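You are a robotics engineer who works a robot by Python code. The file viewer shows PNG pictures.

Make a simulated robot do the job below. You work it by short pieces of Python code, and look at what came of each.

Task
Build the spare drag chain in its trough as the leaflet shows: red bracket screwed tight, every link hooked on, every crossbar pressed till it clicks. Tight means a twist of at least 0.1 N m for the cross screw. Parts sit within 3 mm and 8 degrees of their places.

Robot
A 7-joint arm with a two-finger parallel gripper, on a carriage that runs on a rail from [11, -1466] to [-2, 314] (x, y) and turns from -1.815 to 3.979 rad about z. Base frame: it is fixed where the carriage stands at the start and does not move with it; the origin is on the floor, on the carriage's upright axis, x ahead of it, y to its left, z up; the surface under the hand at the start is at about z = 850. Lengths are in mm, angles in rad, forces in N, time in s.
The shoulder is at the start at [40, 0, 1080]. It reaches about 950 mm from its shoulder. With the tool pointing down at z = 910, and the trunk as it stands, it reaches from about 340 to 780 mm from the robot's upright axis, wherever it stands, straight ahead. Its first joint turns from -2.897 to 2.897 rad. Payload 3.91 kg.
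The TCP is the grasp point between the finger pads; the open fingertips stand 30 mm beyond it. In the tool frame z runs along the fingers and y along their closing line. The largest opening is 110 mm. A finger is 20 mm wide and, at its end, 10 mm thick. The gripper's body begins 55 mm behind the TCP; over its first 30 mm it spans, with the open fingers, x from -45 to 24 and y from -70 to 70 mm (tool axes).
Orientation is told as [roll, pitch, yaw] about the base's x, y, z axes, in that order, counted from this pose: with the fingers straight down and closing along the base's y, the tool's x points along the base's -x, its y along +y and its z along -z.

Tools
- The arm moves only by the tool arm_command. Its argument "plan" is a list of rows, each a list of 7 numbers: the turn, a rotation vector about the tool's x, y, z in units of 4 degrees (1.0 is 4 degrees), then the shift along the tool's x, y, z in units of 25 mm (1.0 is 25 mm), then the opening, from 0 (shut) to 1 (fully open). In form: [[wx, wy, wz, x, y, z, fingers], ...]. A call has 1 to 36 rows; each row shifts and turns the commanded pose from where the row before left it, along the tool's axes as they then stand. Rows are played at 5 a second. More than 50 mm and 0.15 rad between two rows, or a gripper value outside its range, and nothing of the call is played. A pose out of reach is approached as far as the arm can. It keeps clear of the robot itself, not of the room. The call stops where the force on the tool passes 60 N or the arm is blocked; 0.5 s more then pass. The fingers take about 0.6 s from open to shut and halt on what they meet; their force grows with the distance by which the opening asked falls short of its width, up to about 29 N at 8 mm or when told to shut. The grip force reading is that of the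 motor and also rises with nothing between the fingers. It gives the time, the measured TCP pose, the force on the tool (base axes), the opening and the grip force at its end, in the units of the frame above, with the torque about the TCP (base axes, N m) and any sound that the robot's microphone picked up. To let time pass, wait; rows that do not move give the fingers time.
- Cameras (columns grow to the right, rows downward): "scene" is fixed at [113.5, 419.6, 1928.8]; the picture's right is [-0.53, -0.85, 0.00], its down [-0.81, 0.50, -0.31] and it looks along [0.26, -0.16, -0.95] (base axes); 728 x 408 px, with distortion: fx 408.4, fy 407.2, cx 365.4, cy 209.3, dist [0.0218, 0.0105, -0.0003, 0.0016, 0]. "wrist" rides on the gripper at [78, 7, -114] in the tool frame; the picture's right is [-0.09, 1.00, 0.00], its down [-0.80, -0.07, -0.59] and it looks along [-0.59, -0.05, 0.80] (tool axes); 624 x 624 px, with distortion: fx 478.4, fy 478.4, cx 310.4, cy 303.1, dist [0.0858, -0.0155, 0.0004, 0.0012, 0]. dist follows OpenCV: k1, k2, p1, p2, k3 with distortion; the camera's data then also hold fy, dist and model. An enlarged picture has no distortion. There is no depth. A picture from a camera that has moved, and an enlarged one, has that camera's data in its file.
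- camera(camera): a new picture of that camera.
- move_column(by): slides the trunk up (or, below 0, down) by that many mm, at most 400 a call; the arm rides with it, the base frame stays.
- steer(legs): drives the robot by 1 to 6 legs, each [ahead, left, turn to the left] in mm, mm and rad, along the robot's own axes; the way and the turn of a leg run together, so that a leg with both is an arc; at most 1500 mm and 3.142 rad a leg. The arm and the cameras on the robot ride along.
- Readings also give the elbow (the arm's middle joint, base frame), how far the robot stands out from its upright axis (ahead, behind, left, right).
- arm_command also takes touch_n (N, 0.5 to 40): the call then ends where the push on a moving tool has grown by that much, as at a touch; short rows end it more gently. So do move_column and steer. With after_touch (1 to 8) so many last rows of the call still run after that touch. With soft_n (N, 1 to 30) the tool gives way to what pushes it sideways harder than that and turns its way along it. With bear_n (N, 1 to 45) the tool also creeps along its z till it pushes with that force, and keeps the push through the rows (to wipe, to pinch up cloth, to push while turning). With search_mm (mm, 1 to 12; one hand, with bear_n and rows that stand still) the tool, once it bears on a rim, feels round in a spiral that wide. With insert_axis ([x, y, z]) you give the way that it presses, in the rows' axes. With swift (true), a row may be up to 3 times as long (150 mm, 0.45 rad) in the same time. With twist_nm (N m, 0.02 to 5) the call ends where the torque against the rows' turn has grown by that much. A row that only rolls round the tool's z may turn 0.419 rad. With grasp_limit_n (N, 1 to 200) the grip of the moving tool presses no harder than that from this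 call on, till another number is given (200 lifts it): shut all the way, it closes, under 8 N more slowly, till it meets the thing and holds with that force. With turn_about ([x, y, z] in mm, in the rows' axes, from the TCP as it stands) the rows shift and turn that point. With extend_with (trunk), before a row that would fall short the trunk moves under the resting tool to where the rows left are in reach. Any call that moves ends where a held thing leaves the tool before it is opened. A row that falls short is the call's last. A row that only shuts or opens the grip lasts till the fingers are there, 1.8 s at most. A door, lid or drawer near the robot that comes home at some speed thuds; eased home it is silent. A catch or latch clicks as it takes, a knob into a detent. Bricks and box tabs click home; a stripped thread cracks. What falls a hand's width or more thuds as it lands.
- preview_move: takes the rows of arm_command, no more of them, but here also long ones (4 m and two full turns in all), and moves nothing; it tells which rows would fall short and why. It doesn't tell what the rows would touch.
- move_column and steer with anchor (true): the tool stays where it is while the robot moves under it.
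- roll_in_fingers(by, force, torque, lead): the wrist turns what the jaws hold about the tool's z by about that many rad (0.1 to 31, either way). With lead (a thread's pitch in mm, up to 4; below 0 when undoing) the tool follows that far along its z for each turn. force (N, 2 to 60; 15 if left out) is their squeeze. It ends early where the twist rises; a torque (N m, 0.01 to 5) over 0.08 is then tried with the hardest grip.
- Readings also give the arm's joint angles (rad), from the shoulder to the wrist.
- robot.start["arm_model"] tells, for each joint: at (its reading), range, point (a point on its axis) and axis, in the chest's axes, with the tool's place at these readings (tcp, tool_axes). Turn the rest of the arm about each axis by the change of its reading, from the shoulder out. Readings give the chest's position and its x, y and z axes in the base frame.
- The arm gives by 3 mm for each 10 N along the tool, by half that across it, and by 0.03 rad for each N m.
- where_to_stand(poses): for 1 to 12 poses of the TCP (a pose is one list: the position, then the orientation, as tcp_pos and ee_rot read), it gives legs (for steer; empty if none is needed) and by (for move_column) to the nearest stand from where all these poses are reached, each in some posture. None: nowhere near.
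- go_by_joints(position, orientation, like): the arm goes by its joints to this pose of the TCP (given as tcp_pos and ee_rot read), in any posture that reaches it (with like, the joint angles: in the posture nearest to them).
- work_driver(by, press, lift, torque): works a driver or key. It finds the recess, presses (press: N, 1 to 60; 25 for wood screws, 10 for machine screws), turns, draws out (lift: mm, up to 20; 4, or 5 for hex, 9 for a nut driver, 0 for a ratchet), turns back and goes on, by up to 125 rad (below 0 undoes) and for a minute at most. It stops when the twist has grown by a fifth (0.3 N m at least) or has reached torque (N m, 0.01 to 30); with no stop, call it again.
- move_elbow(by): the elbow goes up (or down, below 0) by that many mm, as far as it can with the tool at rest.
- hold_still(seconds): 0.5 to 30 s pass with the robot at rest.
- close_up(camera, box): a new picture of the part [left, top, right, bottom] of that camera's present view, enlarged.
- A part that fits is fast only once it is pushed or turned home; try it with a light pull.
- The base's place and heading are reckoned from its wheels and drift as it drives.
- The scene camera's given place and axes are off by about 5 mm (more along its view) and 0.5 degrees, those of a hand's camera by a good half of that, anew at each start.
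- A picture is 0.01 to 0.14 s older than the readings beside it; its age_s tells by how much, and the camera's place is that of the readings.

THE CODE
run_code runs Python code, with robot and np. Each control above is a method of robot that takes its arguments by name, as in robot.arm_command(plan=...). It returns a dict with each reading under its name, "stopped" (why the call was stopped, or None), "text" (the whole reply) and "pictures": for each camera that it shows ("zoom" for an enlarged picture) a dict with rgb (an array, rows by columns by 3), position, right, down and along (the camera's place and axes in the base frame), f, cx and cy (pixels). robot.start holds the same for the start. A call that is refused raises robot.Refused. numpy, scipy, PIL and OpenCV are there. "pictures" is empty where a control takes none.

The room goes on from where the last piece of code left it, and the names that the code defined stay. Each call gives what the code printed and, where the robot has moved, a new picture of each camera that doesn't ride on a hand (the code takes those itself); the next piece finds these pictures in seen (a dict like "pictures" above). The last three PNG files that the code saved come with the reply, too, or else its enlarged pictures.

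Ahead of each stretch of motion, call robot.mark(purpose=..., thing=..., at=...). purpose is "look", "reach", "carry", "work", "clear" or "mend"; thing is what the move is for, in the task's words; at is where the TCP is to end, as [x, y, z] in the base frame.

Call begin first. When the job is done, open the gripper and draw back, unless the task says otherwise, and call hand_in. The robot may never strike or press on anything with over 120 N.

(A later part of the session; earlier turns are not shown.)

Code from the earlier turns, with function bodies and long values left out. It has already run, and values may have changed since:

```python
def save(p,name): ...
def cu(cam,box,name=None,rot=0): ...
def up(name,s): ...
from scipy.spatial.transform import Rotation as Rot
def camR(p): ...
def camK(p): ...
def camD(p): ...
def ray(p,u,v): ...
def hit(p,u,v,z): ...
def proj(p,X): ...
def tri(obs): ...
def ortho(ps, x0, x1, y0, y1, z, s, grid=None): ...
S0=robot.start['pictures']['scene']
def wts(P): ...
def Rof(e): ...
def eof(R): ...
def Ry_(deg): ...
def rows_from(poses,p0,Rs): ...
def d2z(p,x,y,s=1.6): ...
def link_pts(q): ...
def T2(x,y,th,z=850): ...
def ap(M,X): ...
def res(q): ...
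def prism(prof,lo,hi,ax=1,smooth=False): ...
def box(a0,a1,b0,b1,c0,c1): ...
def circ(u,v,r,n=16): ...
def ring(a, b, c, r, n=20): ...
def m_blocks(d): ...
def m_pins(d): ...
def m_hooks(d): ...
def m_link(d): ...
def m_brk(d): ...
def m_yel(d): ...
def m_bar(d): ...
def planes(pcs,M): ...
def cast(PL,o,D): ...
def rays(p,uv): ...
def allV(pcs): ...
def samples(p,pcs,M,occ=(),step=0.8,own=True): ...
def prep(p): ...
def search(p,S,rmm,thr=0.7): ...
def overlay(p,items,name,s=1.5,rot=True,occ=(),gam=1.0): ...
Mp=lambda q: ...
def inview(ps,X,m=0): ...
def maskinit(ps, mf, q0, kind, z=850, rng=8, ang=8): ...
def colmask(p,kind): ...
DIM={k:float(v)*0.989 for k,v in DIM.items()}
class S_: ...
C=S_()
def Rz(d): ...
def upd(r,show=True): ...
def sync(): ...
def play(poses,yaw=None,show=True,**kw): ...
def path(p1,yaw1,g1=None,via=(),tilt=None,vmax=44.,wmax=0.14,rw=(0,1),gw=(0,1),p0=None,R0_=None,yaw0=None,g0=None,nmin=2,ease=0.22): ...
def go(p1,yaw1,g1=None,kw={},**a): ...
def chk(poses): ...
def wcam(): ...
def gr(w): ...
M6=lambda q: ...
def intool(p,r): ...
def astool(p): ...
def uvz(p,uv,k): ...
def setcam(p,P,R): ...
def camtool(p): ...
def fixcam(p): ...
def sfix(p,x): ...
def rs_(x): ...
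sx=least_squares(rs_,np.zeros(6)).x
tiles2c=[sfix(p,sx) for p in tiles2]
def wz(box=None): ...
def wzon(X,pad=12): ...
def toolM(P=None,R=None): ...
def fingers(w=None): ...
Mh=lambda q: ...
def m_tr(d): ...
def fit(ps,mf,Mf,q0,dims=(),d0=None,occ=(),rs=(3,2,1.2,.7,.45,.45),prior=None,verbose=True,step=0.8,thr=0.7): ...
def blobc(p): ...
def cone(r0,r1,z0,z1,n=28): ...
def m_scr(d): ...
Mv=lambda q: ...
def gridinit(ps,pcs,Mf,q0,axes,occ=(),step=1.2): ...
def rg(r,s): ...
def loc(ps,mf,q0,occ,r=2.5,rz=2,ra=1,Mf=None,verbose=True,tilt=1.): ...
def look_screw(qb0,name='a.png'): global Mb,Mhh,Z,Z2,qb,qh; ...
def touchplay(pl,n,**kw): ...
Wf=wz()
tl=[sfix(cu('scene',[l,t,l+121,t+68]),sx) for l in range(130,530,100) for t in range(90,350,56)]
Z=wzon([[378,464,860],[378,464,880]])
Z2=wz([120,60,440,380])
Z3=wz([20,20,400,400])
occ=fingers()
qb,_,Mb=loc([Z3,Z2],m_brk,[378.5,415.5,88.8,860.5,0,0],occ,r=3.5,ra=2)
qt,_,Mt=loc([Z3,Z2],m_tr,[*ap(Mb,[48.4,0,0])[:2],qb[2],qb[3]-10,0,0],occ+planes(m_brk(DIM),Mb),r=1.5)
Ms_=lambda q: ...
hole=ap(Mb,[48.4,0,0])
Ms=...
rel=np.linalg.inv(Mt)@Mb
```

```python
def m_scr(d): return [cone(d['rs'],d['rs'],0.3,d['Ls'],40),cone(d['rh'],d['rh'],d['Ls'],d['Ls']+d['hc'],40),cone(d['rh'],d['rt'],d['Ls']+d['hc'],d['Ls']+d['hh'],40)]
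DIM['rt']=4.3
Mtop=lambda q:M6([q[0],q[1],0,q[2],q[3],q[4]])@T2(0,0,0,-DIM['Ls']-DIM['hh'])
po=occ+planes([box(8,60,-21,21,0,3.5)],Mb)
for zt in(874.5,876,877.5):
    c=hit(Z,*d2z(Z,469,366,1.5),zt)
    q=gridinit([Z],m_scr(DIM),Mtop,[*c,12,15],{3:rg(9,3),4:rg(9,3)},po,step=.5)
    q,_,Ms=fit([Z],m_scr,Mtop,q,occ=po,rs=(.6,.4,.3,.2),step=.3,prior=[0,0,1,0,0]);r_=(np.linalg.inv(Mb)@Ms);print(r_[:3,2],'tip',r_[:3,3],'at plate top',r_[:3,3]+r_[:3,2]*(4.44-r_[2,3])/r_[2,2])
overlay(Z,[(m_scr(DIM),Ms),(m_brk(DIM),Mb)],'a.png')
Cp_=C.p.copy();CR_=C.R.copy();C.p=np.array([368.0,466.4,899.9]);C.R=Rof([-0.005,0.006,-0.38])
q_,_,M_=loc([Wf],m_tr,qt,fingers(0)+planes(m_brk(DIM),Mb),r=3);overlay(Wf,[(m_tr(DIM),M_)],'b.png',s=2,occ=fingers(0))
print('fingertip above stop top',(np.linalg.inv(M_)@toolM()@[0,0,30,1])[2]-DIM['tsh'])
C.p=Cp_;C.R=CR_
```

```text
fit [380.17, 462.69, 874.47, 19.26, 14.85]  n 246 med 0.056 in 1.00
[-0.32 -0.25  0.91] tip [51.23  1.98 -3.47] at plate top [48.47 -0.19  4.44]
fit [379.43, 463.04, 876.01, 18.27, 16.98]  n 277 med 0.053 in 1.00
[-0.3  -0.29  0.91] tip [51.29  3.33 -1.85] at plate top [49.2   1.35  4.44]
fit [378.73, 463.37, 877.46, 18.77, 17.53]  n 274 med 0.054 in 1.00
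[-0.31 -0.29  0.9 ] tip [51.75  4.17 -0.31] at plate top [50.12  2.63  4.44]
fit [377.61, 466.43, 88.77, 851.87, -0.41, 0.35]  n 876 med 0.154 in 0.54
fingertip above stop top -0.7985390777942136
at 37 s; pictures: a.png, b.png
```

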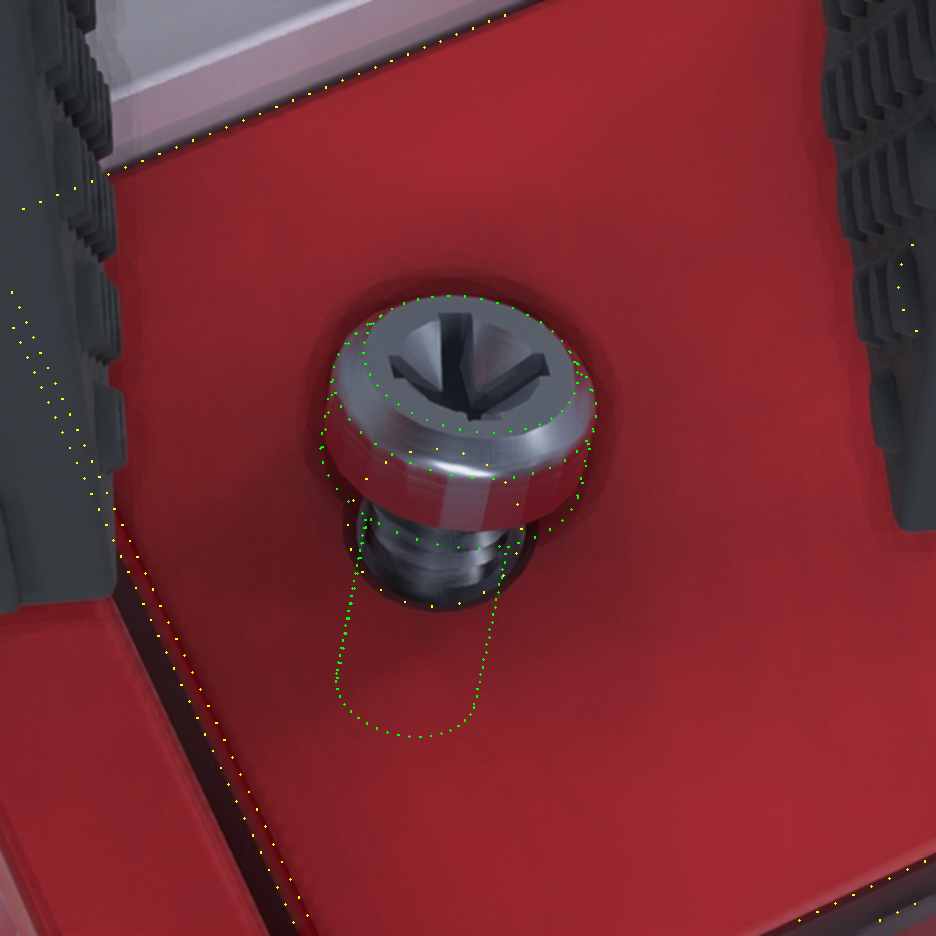

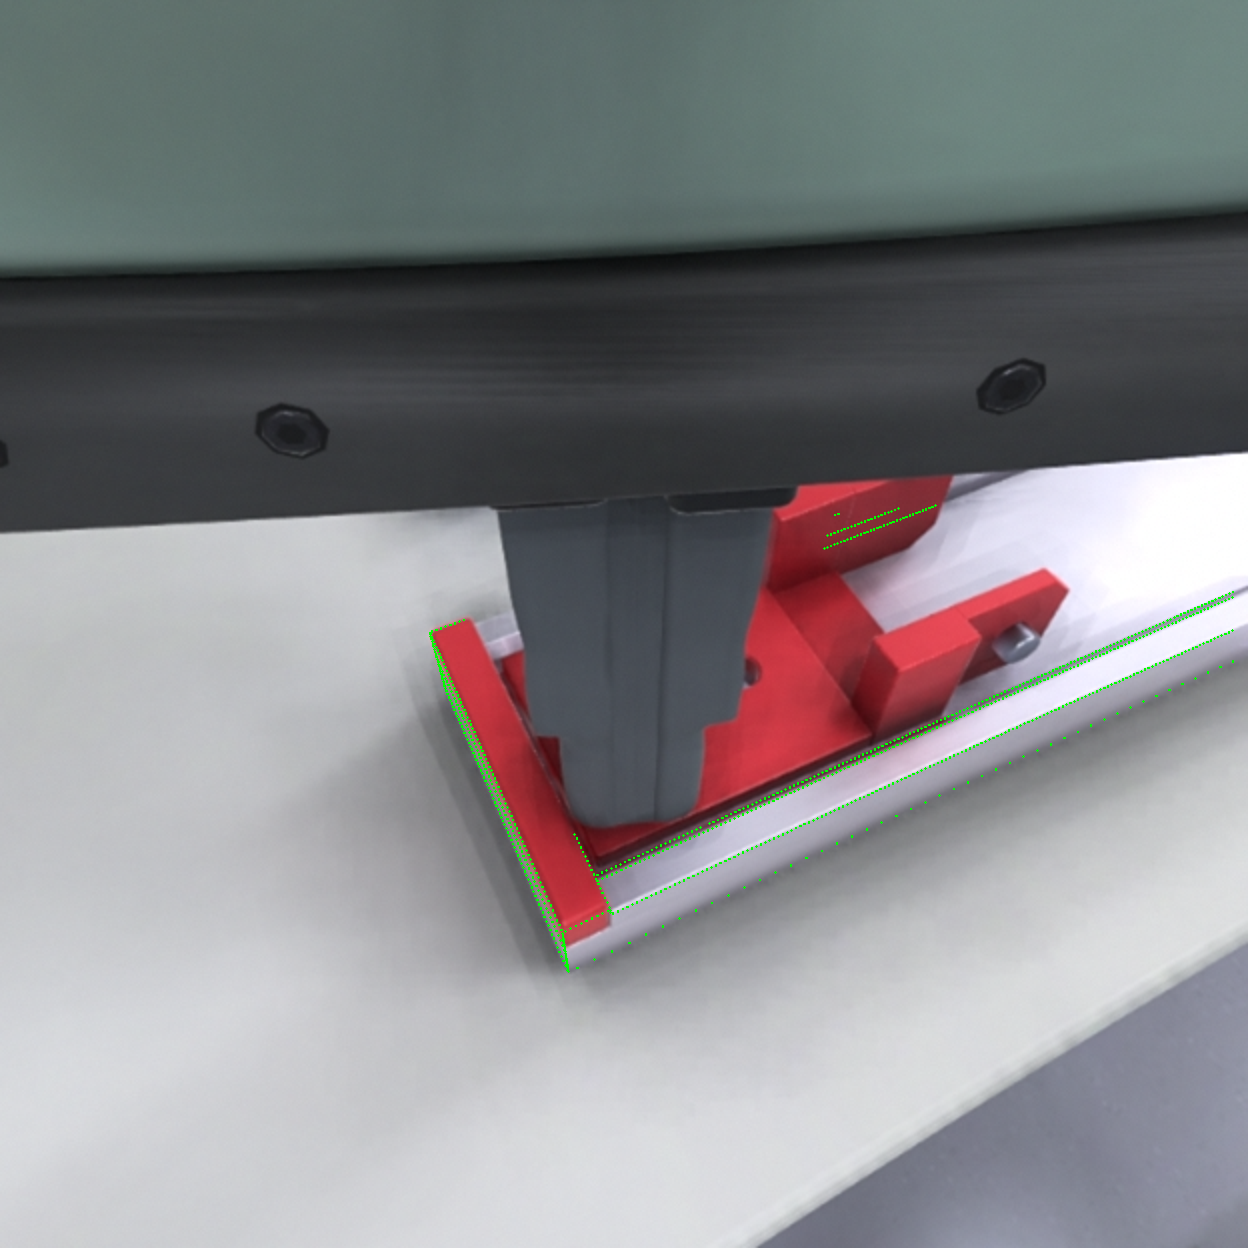

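```python
q,dd,Ms=fit([Z],m_scr,Mtop,[380.17,462.69,874.6,19,15],dims=('hc','hh','rt'),d0=dict(DIM,hc=2.6,hh=4.0,Ls=13.35),occ=po,rs=(.5,.4,.3,.2),step=.3,prior=[0,0,1,0,0])
DIM.update(hc=2.7,hh=4.1,Ls=13.2)
tgt=np.array([377.3,460.7,899.3])
robot.mark(purpose='mend',thing='first cross screw',at=tgt.tolist())
pl=path(tgt+[0,0,9],-91.2,gr(22),via=[tgt+[0,0,20]],rw=(0,.8));print(len(pl))
r=play(pl,-91.2)
def look_trough(qb0,r=2.5):
    global Z3,qb,Mb,qt,Mt
    Z3=wzon(ap(M6(qb0),[[-12,-25,24],[-12,25,24],[68,30,9],[68,-30,9]]));occ=fingers()
    qb,_,Mb=loc([Z3],m_brk,qb0,occ,r=r)
    qt,_,Mt=loc([Z3],m_tr,[*ap(Mb,[48.9,0,0])[:2],qb[2],qb[3]-10,0,0],occ+planes(m_brk(DIM),Mb),r=1.5)
    rel=np.linalg.inv(Mt)@Mb;print('bracket in trough',rel[:3,3],Rot.from_matrix(rel[:3,:3]).as_euler('xyz',degrees=True),'fingertip in trough',(np.linalg.inv(Mt)@toolM()@[0,0,30,1])[:3])
look_trough(qb)
Z=wzon([[378,464,860],[378,464,880]])
overlay(Z,[],'a.png');overlay(Z3,[(m_brk(DIM),Mb),(m_tr(DIM),Mt)],'b.png',s=2,occ=fingers())
```

```text
fit [379.95, 462.83, 874.63, 17.52, 14.22] {'hc': 2.88, 'hh': 4.07, 'rt': 4.29} n 328 med 0.037 in 0.99
11
t 39.9 tcp [376.9, 460.0, 908.1] rot [ -0.11  -0.06 -91.04] err [-0.4 -0.7 -0.2] F [-0.5, 0.2, 0.5] T [-0.01, -0.02, -0.01] w 21.7 gf 0.0 q [-1.04  0.49 -0.74  2.31  0.64  0.56  1.39] ["joints allow a turn about the tool's z of: [2.094, -6.109]"]
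fit [377.87, 417.56, 88.95, 863.59, 0.06, -0.38]  n 290 med 0.100 in 0.80
fit [377.97, 465.9, 88.55, 851.71, -0.03, -0.01]  n 276 med 0.036 in 0.83
bracket in trough [-48.33  -1.13  11.89] [ 0.09 -0.37  0.4 ] fingertip in trough [-5.22  0.52 26.59]
at 40 s; pictures: scene, a.png, b.png
```

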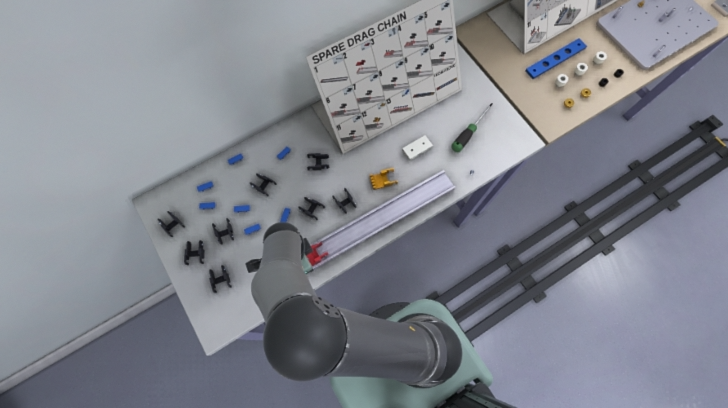

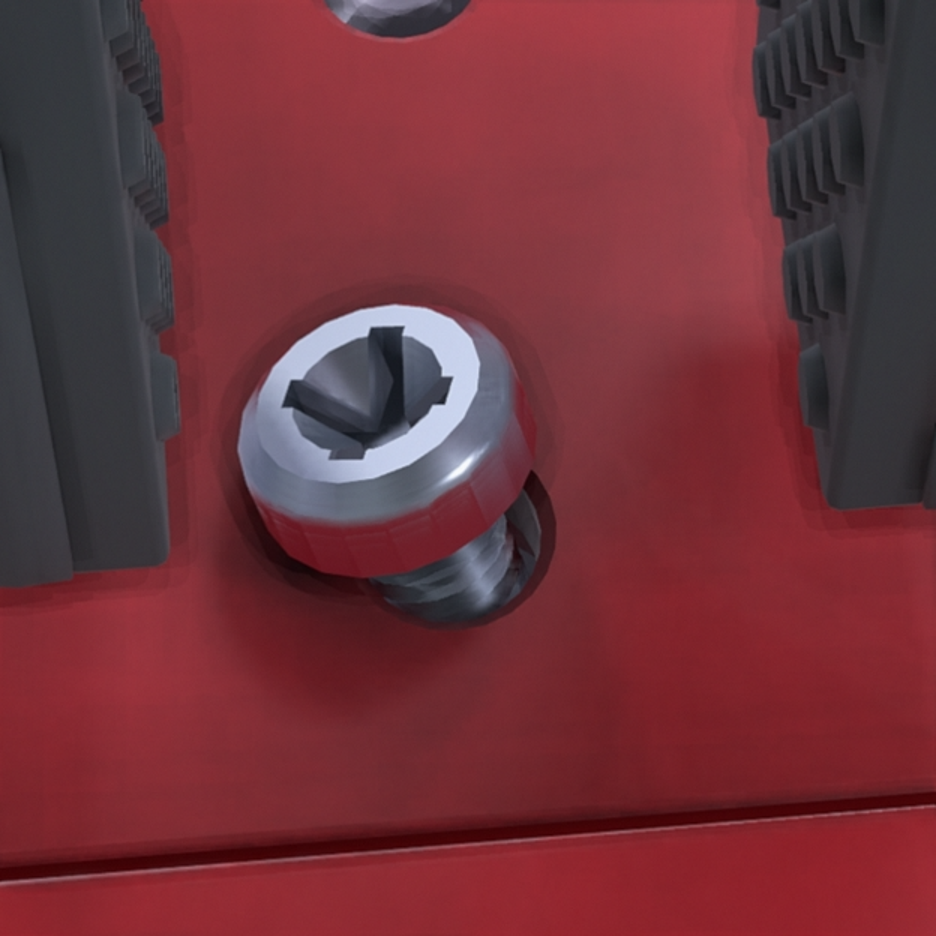

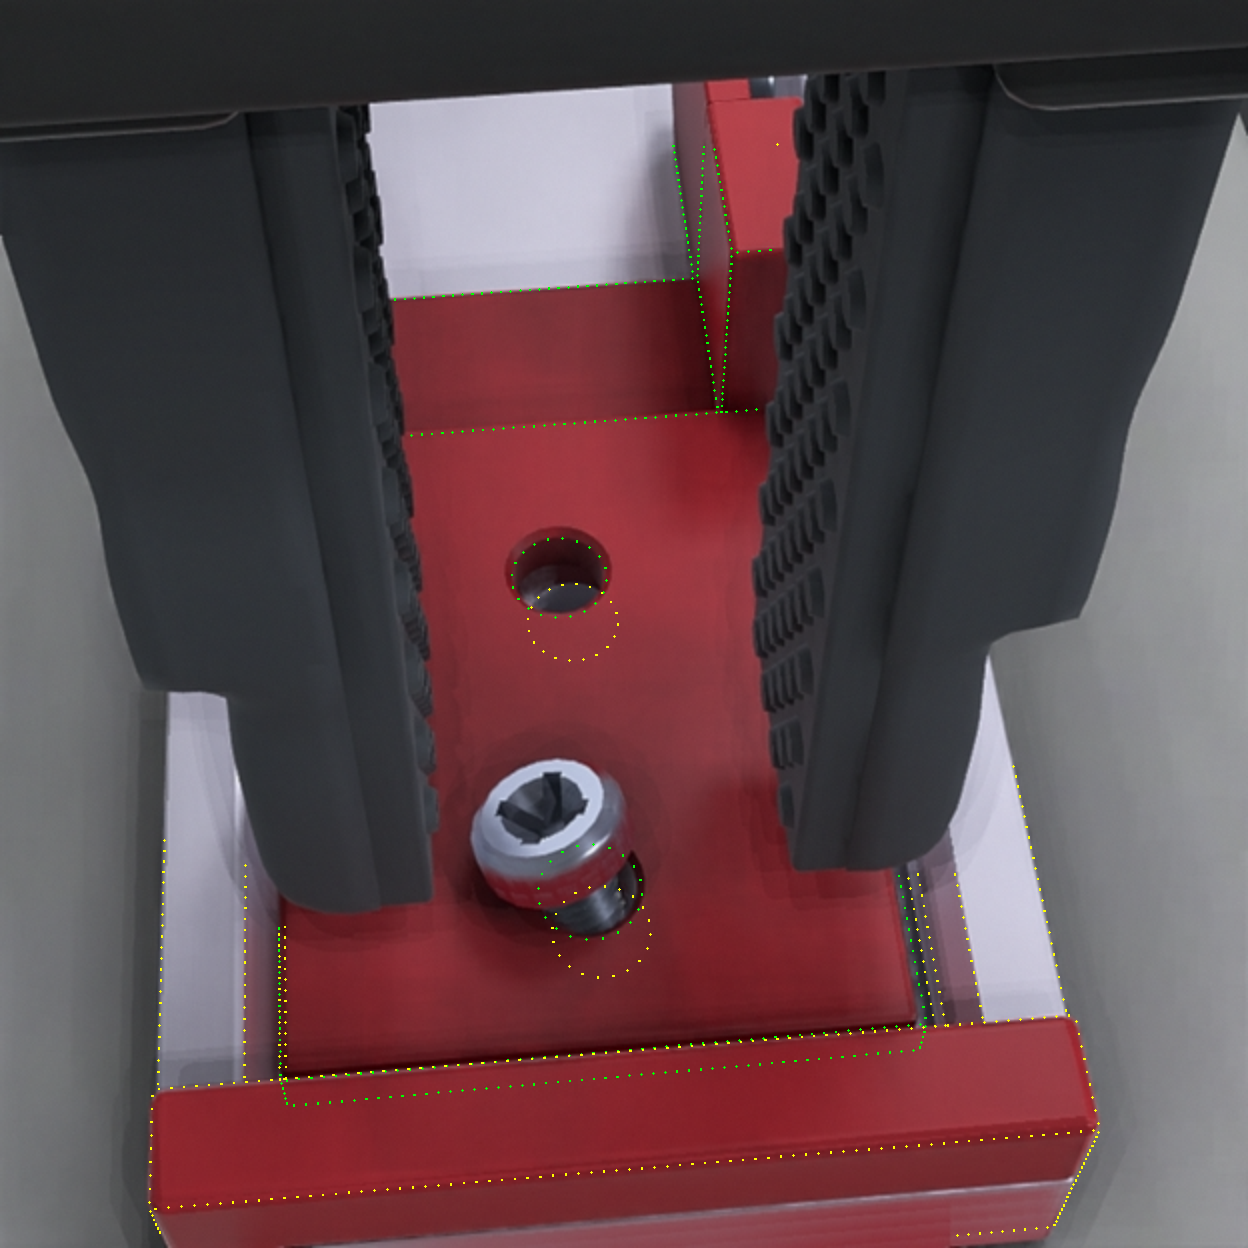

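```python
dv=Mt[:3,:3]@np.array([-0.3,-0.6,-8.7]);tgt=C.p+dv
r=touchplay(path(tgt,C.yaw,vmax=4),3)
r=play([(C.p,C.R,0.)],grasp_limit_n=4)
Z=wzon([[378,464,860],[378,464,880]]);overlay(Z,[],'a.png')
look_trough(np.r_[qb[:3],861.5,0,0]);overlay(Z3,[(m_brk(DIM),Mb),(m_tr(DIM),Mt)],'b.png',s=2,occ=fingers())
```

```text
t 41.2 tcp [377.7, 459.1, 901.2] rot [  0.    -0.06 -91.04] err [-0.2 -1.3  1.6] F [0.6, 0.5, -0.2] T [0.0, 0.05, 0.0] w 21.7 gf 0.0 q [-1.02  0.5  -0.71  2.31  0.66  0.54  1.37] ["joints allow a turn about the tool's z of: [2.094, -6.109]"]
t 42.4 tcp [377.3, 459.1, 901.0] rot [ -0.11  -0.06 -91.04] err [-0.6 -1.3  1.4] F [-1.7, 0.3, 0.2] T [-0.01, 0.04, -0.01] w 9.9 gf 8.1 q [-1.01  0.5  -0.71  2.31  0.66  0.54  1.37] ['mean force: [-0.3, 0.29, -0.02]', "joints allow a turn about the tool's z of: [2.094, -6.109]"]
fit [377.17, 417.11, 88.32, 860.61, 0.04, -0.46]  n 151 med 0.050 in 0.89
fit [378.15, 466.2, 88.46, 850.73, -0.03, 0.02]  n 319 med 0.046 in 0.80
bracket in trough [-49.09  -0.35   9.86] [ 0.07 -0.47 -0.14] fingertip in trough [-5.82  0.08 18.87]
at 42 s; pictures: scene, a.png, b.png
```

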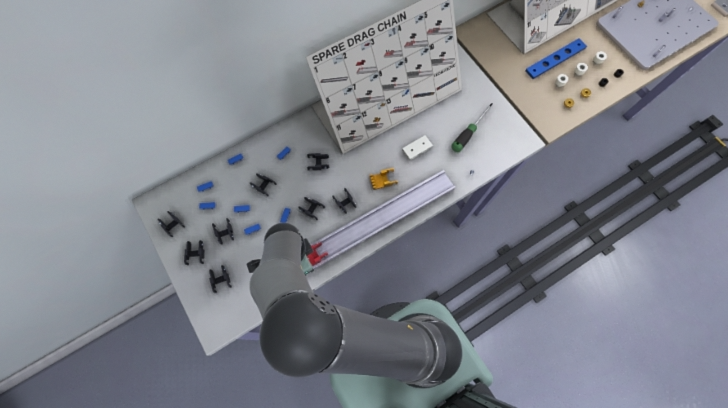

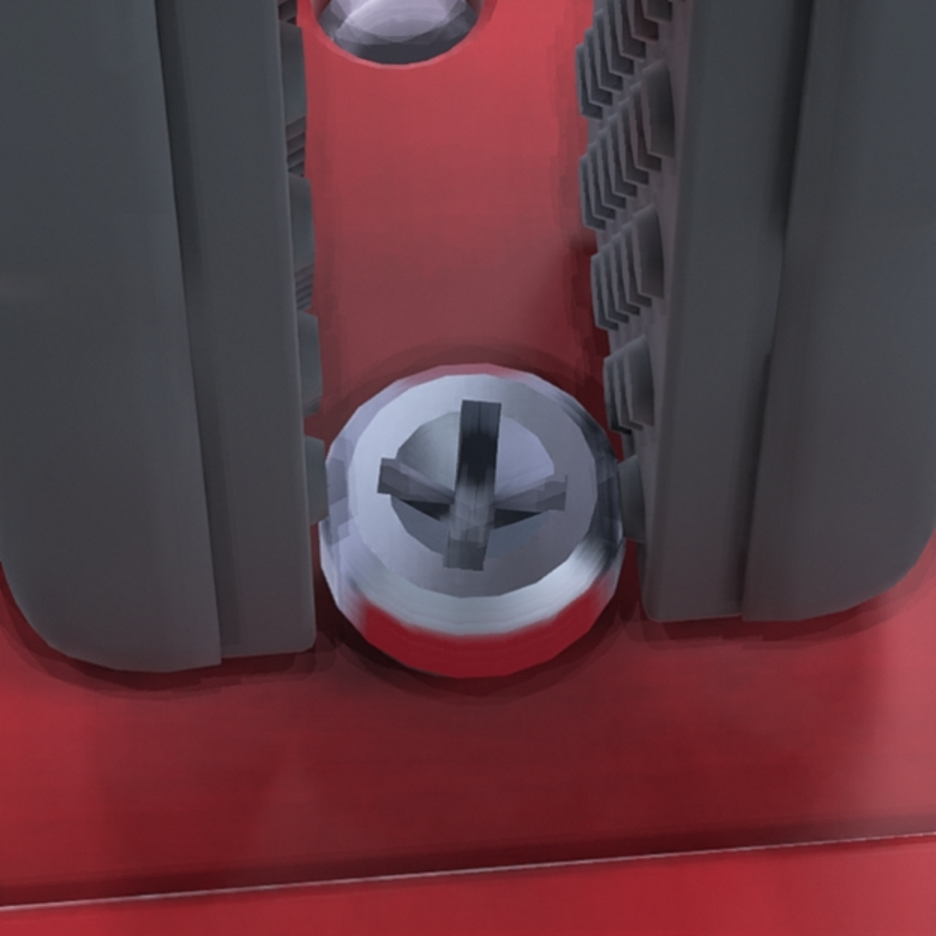

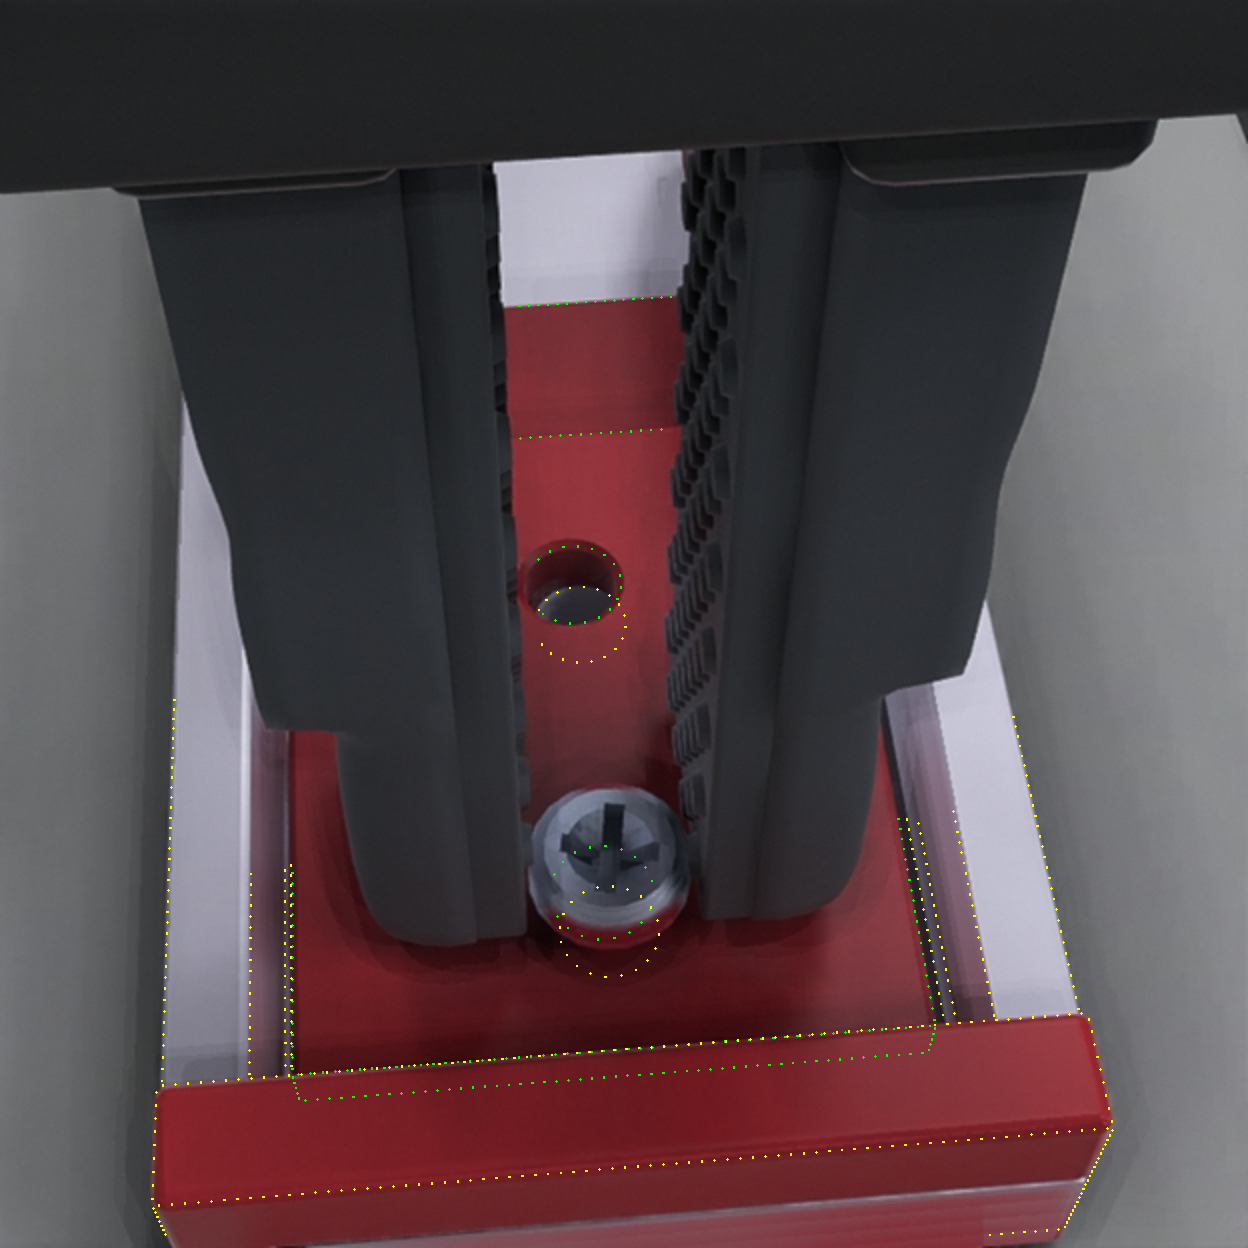

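```python
DIM.update(hc=2.85,hh=4.07,Ls=13.2)
po=fingers()+planes([box(8,60,-21,21,0,3.5)],Mb)
for zt in(872,873.5,875):
    c=hit(Z,*d2z(Z,473,486,1.5),zt)
    q,_,Ms=fit([Z],m_scr,Mtop,[*c,0,0],occ=po,rs=(.6,.4,.3,.2),step=.3,prior=[0,0,1,0,0]);r_=(np.linalg.inv(Mt)@Ms);print(r_[:3,2]*57.3,'tip',r_[:3,3],'top',ap(r_,[0,0,17.27]))
q,_,Ms=fit([Z],m_scr,Mtop,[*hit(Z,*d2z(Z,473,486,1.5),874),0,0],occ=po,rs=(.6,.4,.3,.2,.2),step=.3,prior=[0,0,.02,0,0]);r_=(np.linalg.inv(Mt)@Ms);print(r_[:3,2]*57.3,'tip',r_[:3,3],'top',ap(r_,[0,0,17.27]))
overlay(Z,[(m_scr(DIM),Ms)],'a.png')
```

```text
fit [378.04, 465.49, 872.02, -3.25, -0.11]  n 179 med 0.040 in 1.00
[ 3.23  0.16 57.21] tip [-1.69  0.03  4.05] top [-0.71  0.08 21.29]
fit [378.14, 466.23, 873.49, -1.89, 0.09]  n 188 med 0.042 in 1.00
[ 1.88 -0.07 57.27] tip [-0.54  0.02  5.5 ] top [ 0.03 -0.01 22.76]
fit [378.25, 467.01, 875.0, -0.47, 0.8]  n 202 med 0.055 in 1.00
[ 0.48 -0.82 57.29] tip [0.66 0.16 7.01] top [ 0.81 -0.09 24.27]
fit [378.37, 467.84, 876.66, 0.89, 0.53]  n 227 med 0.058 in 1.00
[-0.89 -0.59 57.29] tip [ 1.91 -0.01  8.66] top [ 1.64 -0.19 25.93]
at 42 s; pictures: a.png
```

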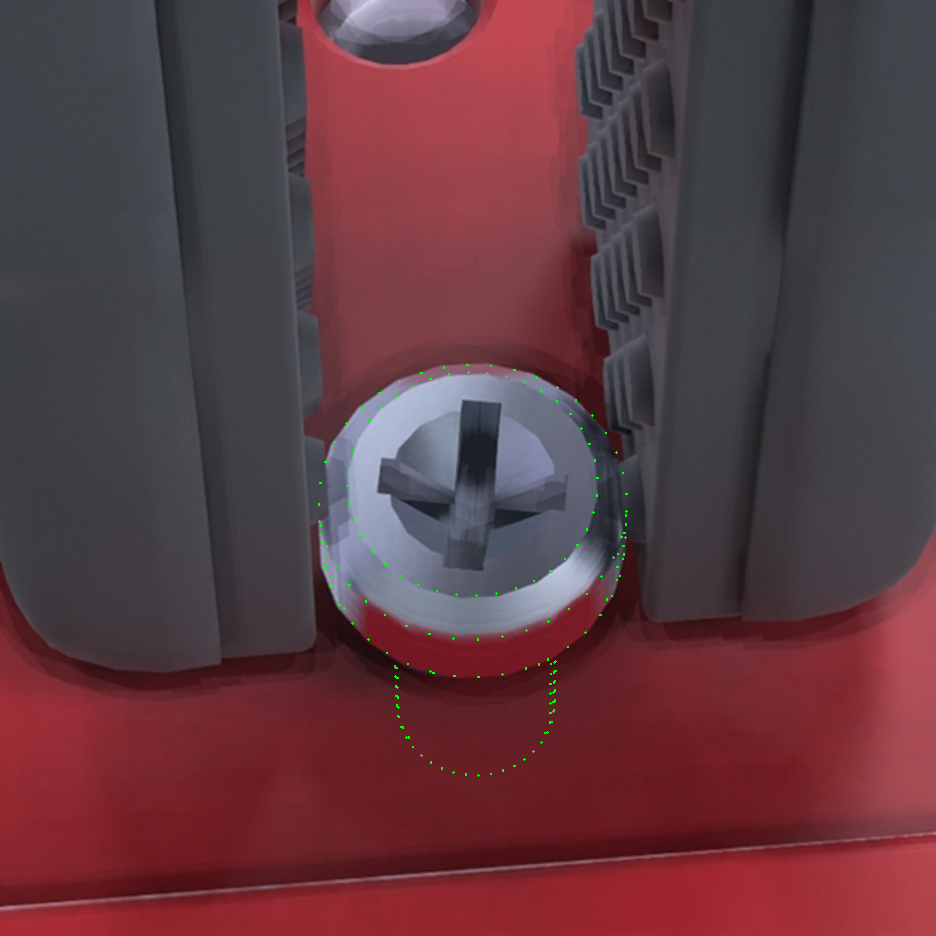

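```python
robot.mark(purpose='clear',thing='first cross screw',at=(C.p+[0,0,30]).tolist())
r=play([(C.p,C.R,gr(20))])
Z=wzon([[378,464,860],[378,464,880]])
po=fingers()+planes([box(8,60,-21,21,0,3.5)],Mb)
q,_,Ms=fit([Z],m_scr,Mtop,[378.14,466.23,873.49,-1,0],occ=po,rs=(1,.6,.4,.3,.2),step=.3,prior=[0,0,1,0,0]);r_=(np.linalg.inv(Mt)@Ms);print(r_[:3,2]*57.3,'tip',r_[:3,3],'top',ap(r_,[0,0,17.27]))
overlay(Z,[(m_scr(DIM),Ms)],'a.png')
SB=sfix(cu('scene',[462,162,482,182]),sx);overlay(SB,[],'b.png',rot=False)
p_=[p for p in tiles2c if 0<proj(p,[352,-82,860])[0]<728 and 0<proj(p,[352,-82,860])[1]<409][0]
print(hit(sfix(S0,sx),471.8,172.2,865))
```

```text
t 43.0 tcp [377.8, 459.7, 901.2] rot [ -0.11  -0.06 -91.04] err [-0.1 -0.7  1.6] F [0.4, 0.3, -0.5] T [-0.01, 0.0, -0.01] w 20.4 gf 0.1 q [-1.01  0.51 -0.71  2.31  0.66  0.54  1.36] ['mean force: [-0.39, 0.14, -0.37]', "joints allow a turn about the tool's z of: [2.094, -6.109]"]
fit [378.05, 466.28, 873.48, 10.96, 7.13]  n 250 med 0.048 in 1.00
[-10.72  -7.3   55.81] tip [3.3  2.29 5.93] top [ 0.07  0.09 22.75]
[349.93 -76.78 865.  ]
at 43 s; pictures: scene, a.png, b.png
```

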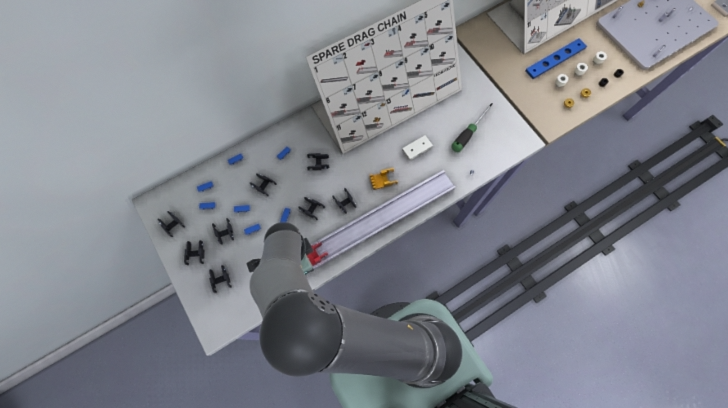

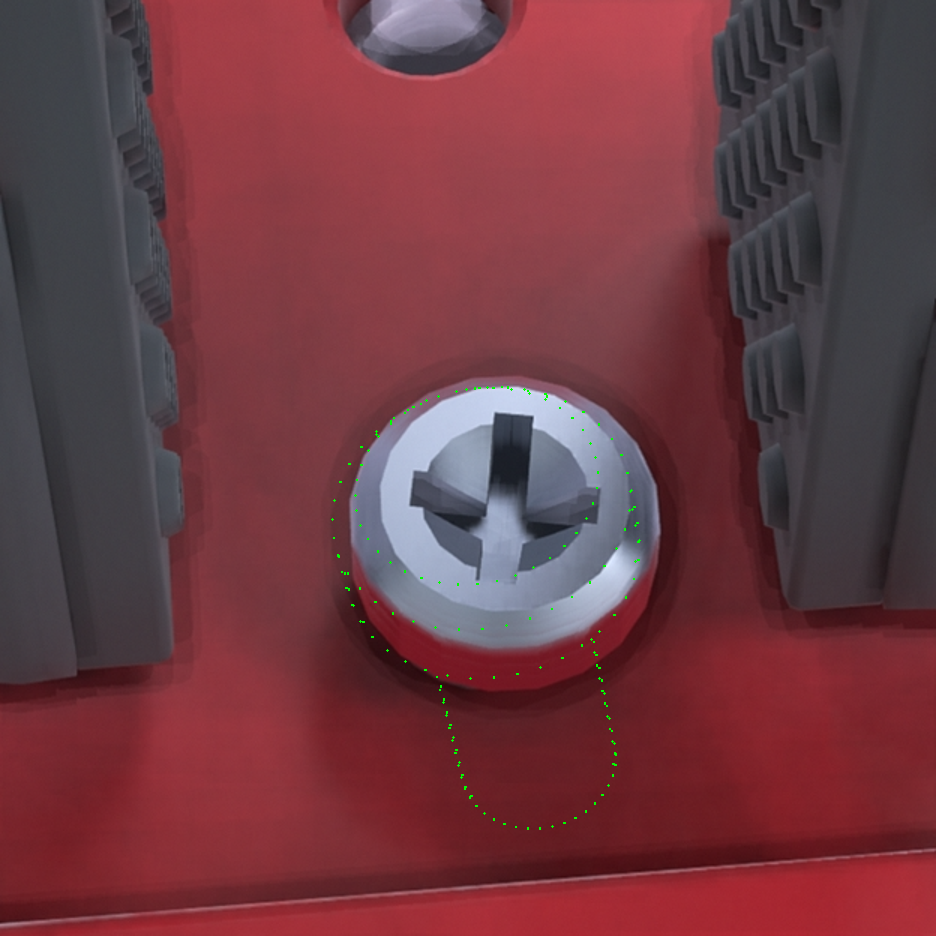

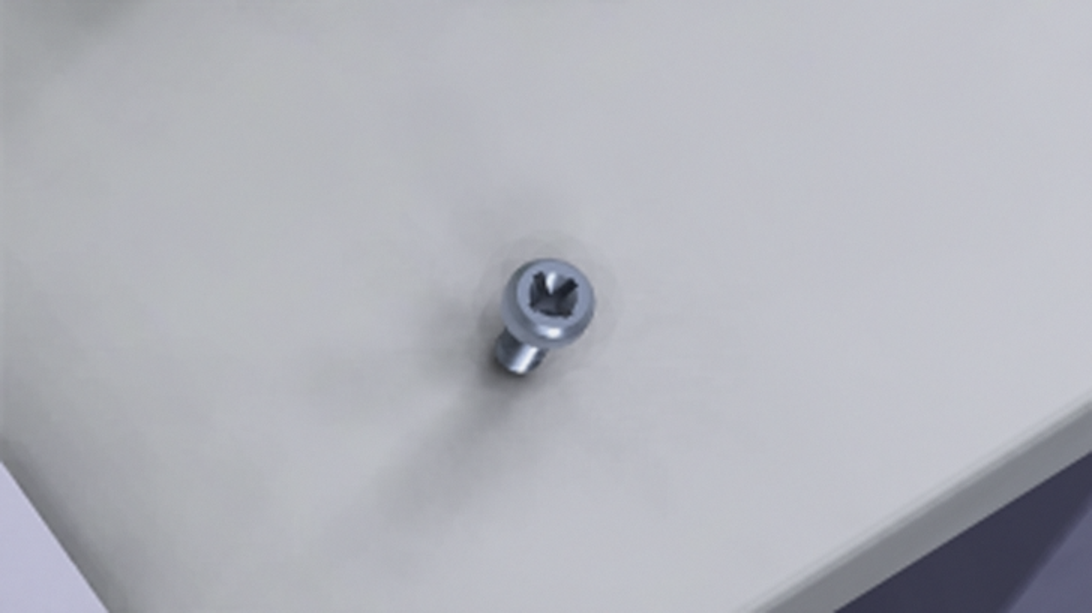

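```python
scB=hit(SB,552.5/1.5-.5,293.5/1.5-.5,866.8);print(scB)
TR=dict(qb=qb.copy(),qt=qt.copy())
tgt=np.array([scB[0],scB[1],920.])
robot.mark(purpose='reach',thing='second cross screw',at=[scB[0],scB[1],892])
pl=path(tgt,-91.2,gr(24),via=[C.p+[0,0,70],(C.p+tgt)/2+[25,0,50],tgt+[0,0,35]],gw=(.3,.8));print(len(pl));chk(pl)
r=play(pl,-91.2)
Z=wzon([[scB[0],scB[1],850],[scB[0],scB[1],868]])
q=gridinit([Z],m_scr(DIM),Mv,[scB[0],scB[1],850.5],{0:rg(5,.4),1:rg(5,.4)},fingers(),step=.5)
qs,ds,Ms=fit([Z],m_scr,Mv,q,dims=('Ls','rs'),rs=(.6,.4,.3,.2),step=.3,prior=[0,0,1],occ=fingers());overlay(Z,[(m_scr(ds),Ms)],'a.png',s=1.5)
WB=wz();overlay(WB,[],'b.png',s=1.5)
```

```text
[350.82 -78.4  866.8 ]
16
every row is in reach
t 46.6 tcp [352.4, -79.6, 919.8] rot [ -0.23   0.06 -90.93] err [ 1.6 -1.2 -0.2] F [0.0, 0.4, -0.4] T [-0.01, 0.04, 0.0] w 23.2 gf 0.1 q [ 0.35  0.73 -0.74  1.84  0.65  0.84  0.17] ["joints allow a turn about the tool's z of: [3.142, -4.538]"]
fit [349.42, -77.2, 850.6] {'Ls': 13.03, 'rs': 2.94} n 414 med 0.058 in 1.00
at 47 s; pictures: scene, a.png, b.png
```

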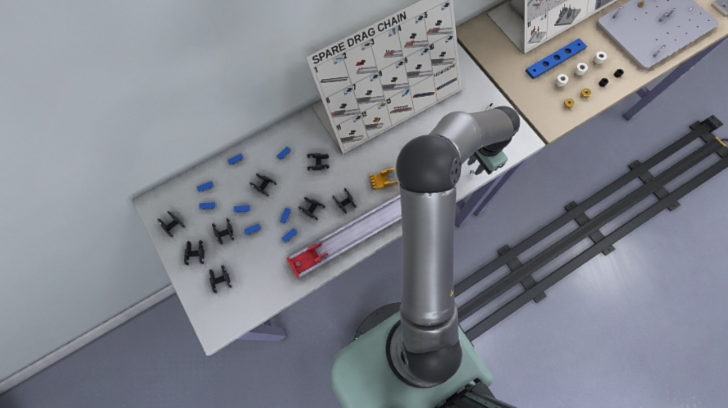

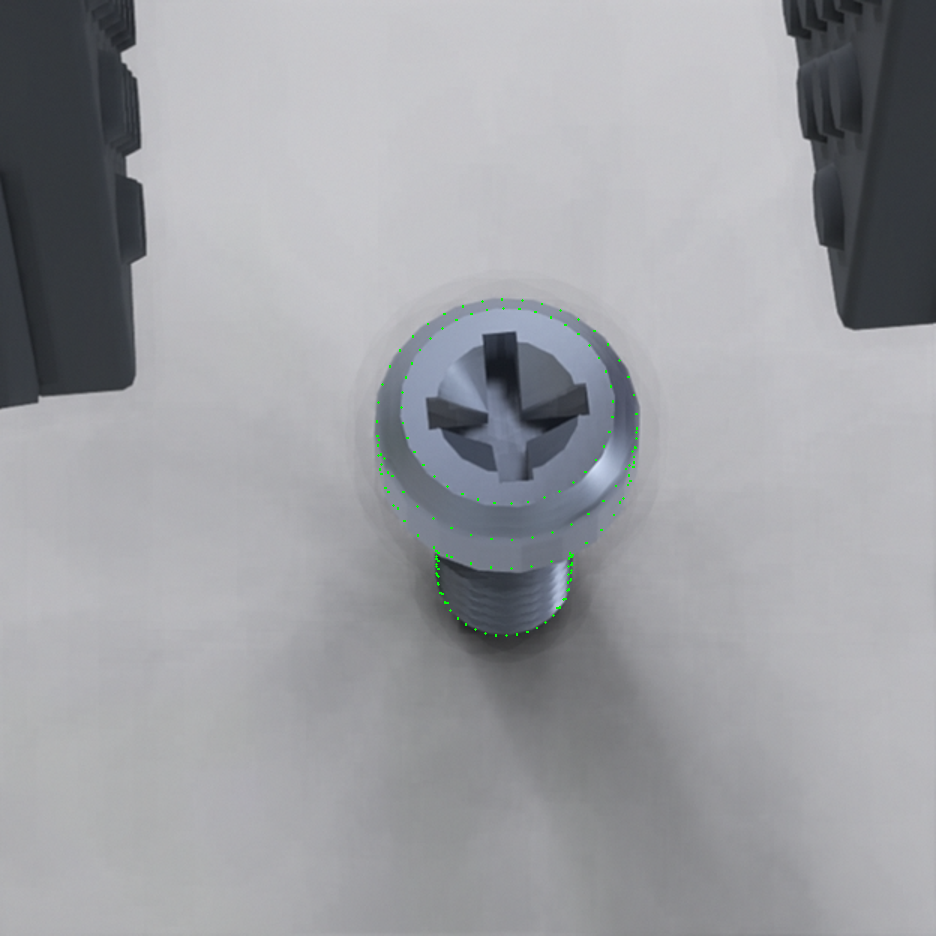

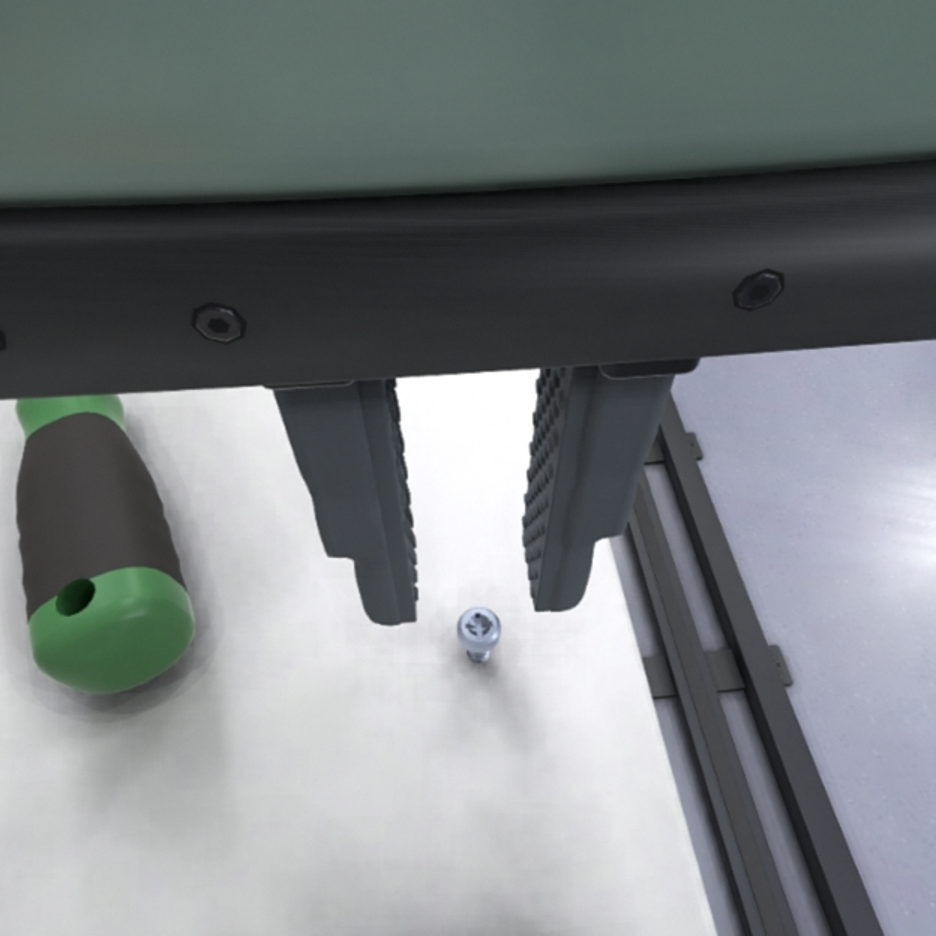

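```python
DIM['Ls']=13.05
ZDr=wz([424,150,624,370]);overlay(ZDr,[],'b.png',s=1.5)
cu('scene',[285,245,345,279],'c.png');up('c.png',1.7)
tgt=np.array([qs[0],qs[1],qs[2]+42.2])
r=go(tgt,-91.2,gr(19),via=[tgt+[0,0,16]],vmax=11)
Z=wzon([[qs[0],qs[1],850],[qs[0],qs[1],868]])
q=gridinit([Z],m_scr(DIM),Mv,qs,{0:rg(2.4,.3),1:rg(2.4,.3)},fingers(),step=.5)
qs2,_,Ms=fit([Z],m_scr,Mv,q,rs=(.6,.4,.3,.2),step=.3,prior=[0,0,.3],occ=fingers());overlay(Z,[(m_scr(DIM),Ms)],'a.png',s=1.5)
print((np.linalg.inv(toolM())@Ms)[:3,3])
```

```text
t 47.7 tcp [349.7, -76.7, 889.3] rot [ -0.23   0.06 -90.93] err [ 0.3  0.5 -3.5] F [-0.4, 0.3, -0.1] T [-0.01, -0.02, 0.0] w 19.2 gf 0.1 q [ 0.37  0.78 -0.71  1.85  0.7   0.78  0.13] ["joints allow a turn about the tool's z of: [3.142, -4.538]"]
fit [349.89, -78.18, 852.41]  n 400 med 0.065 in 1.00
[-0.97  0.49 40.4 ]
at 48 s; pictures: scene, b.png, c.png, a.png
```

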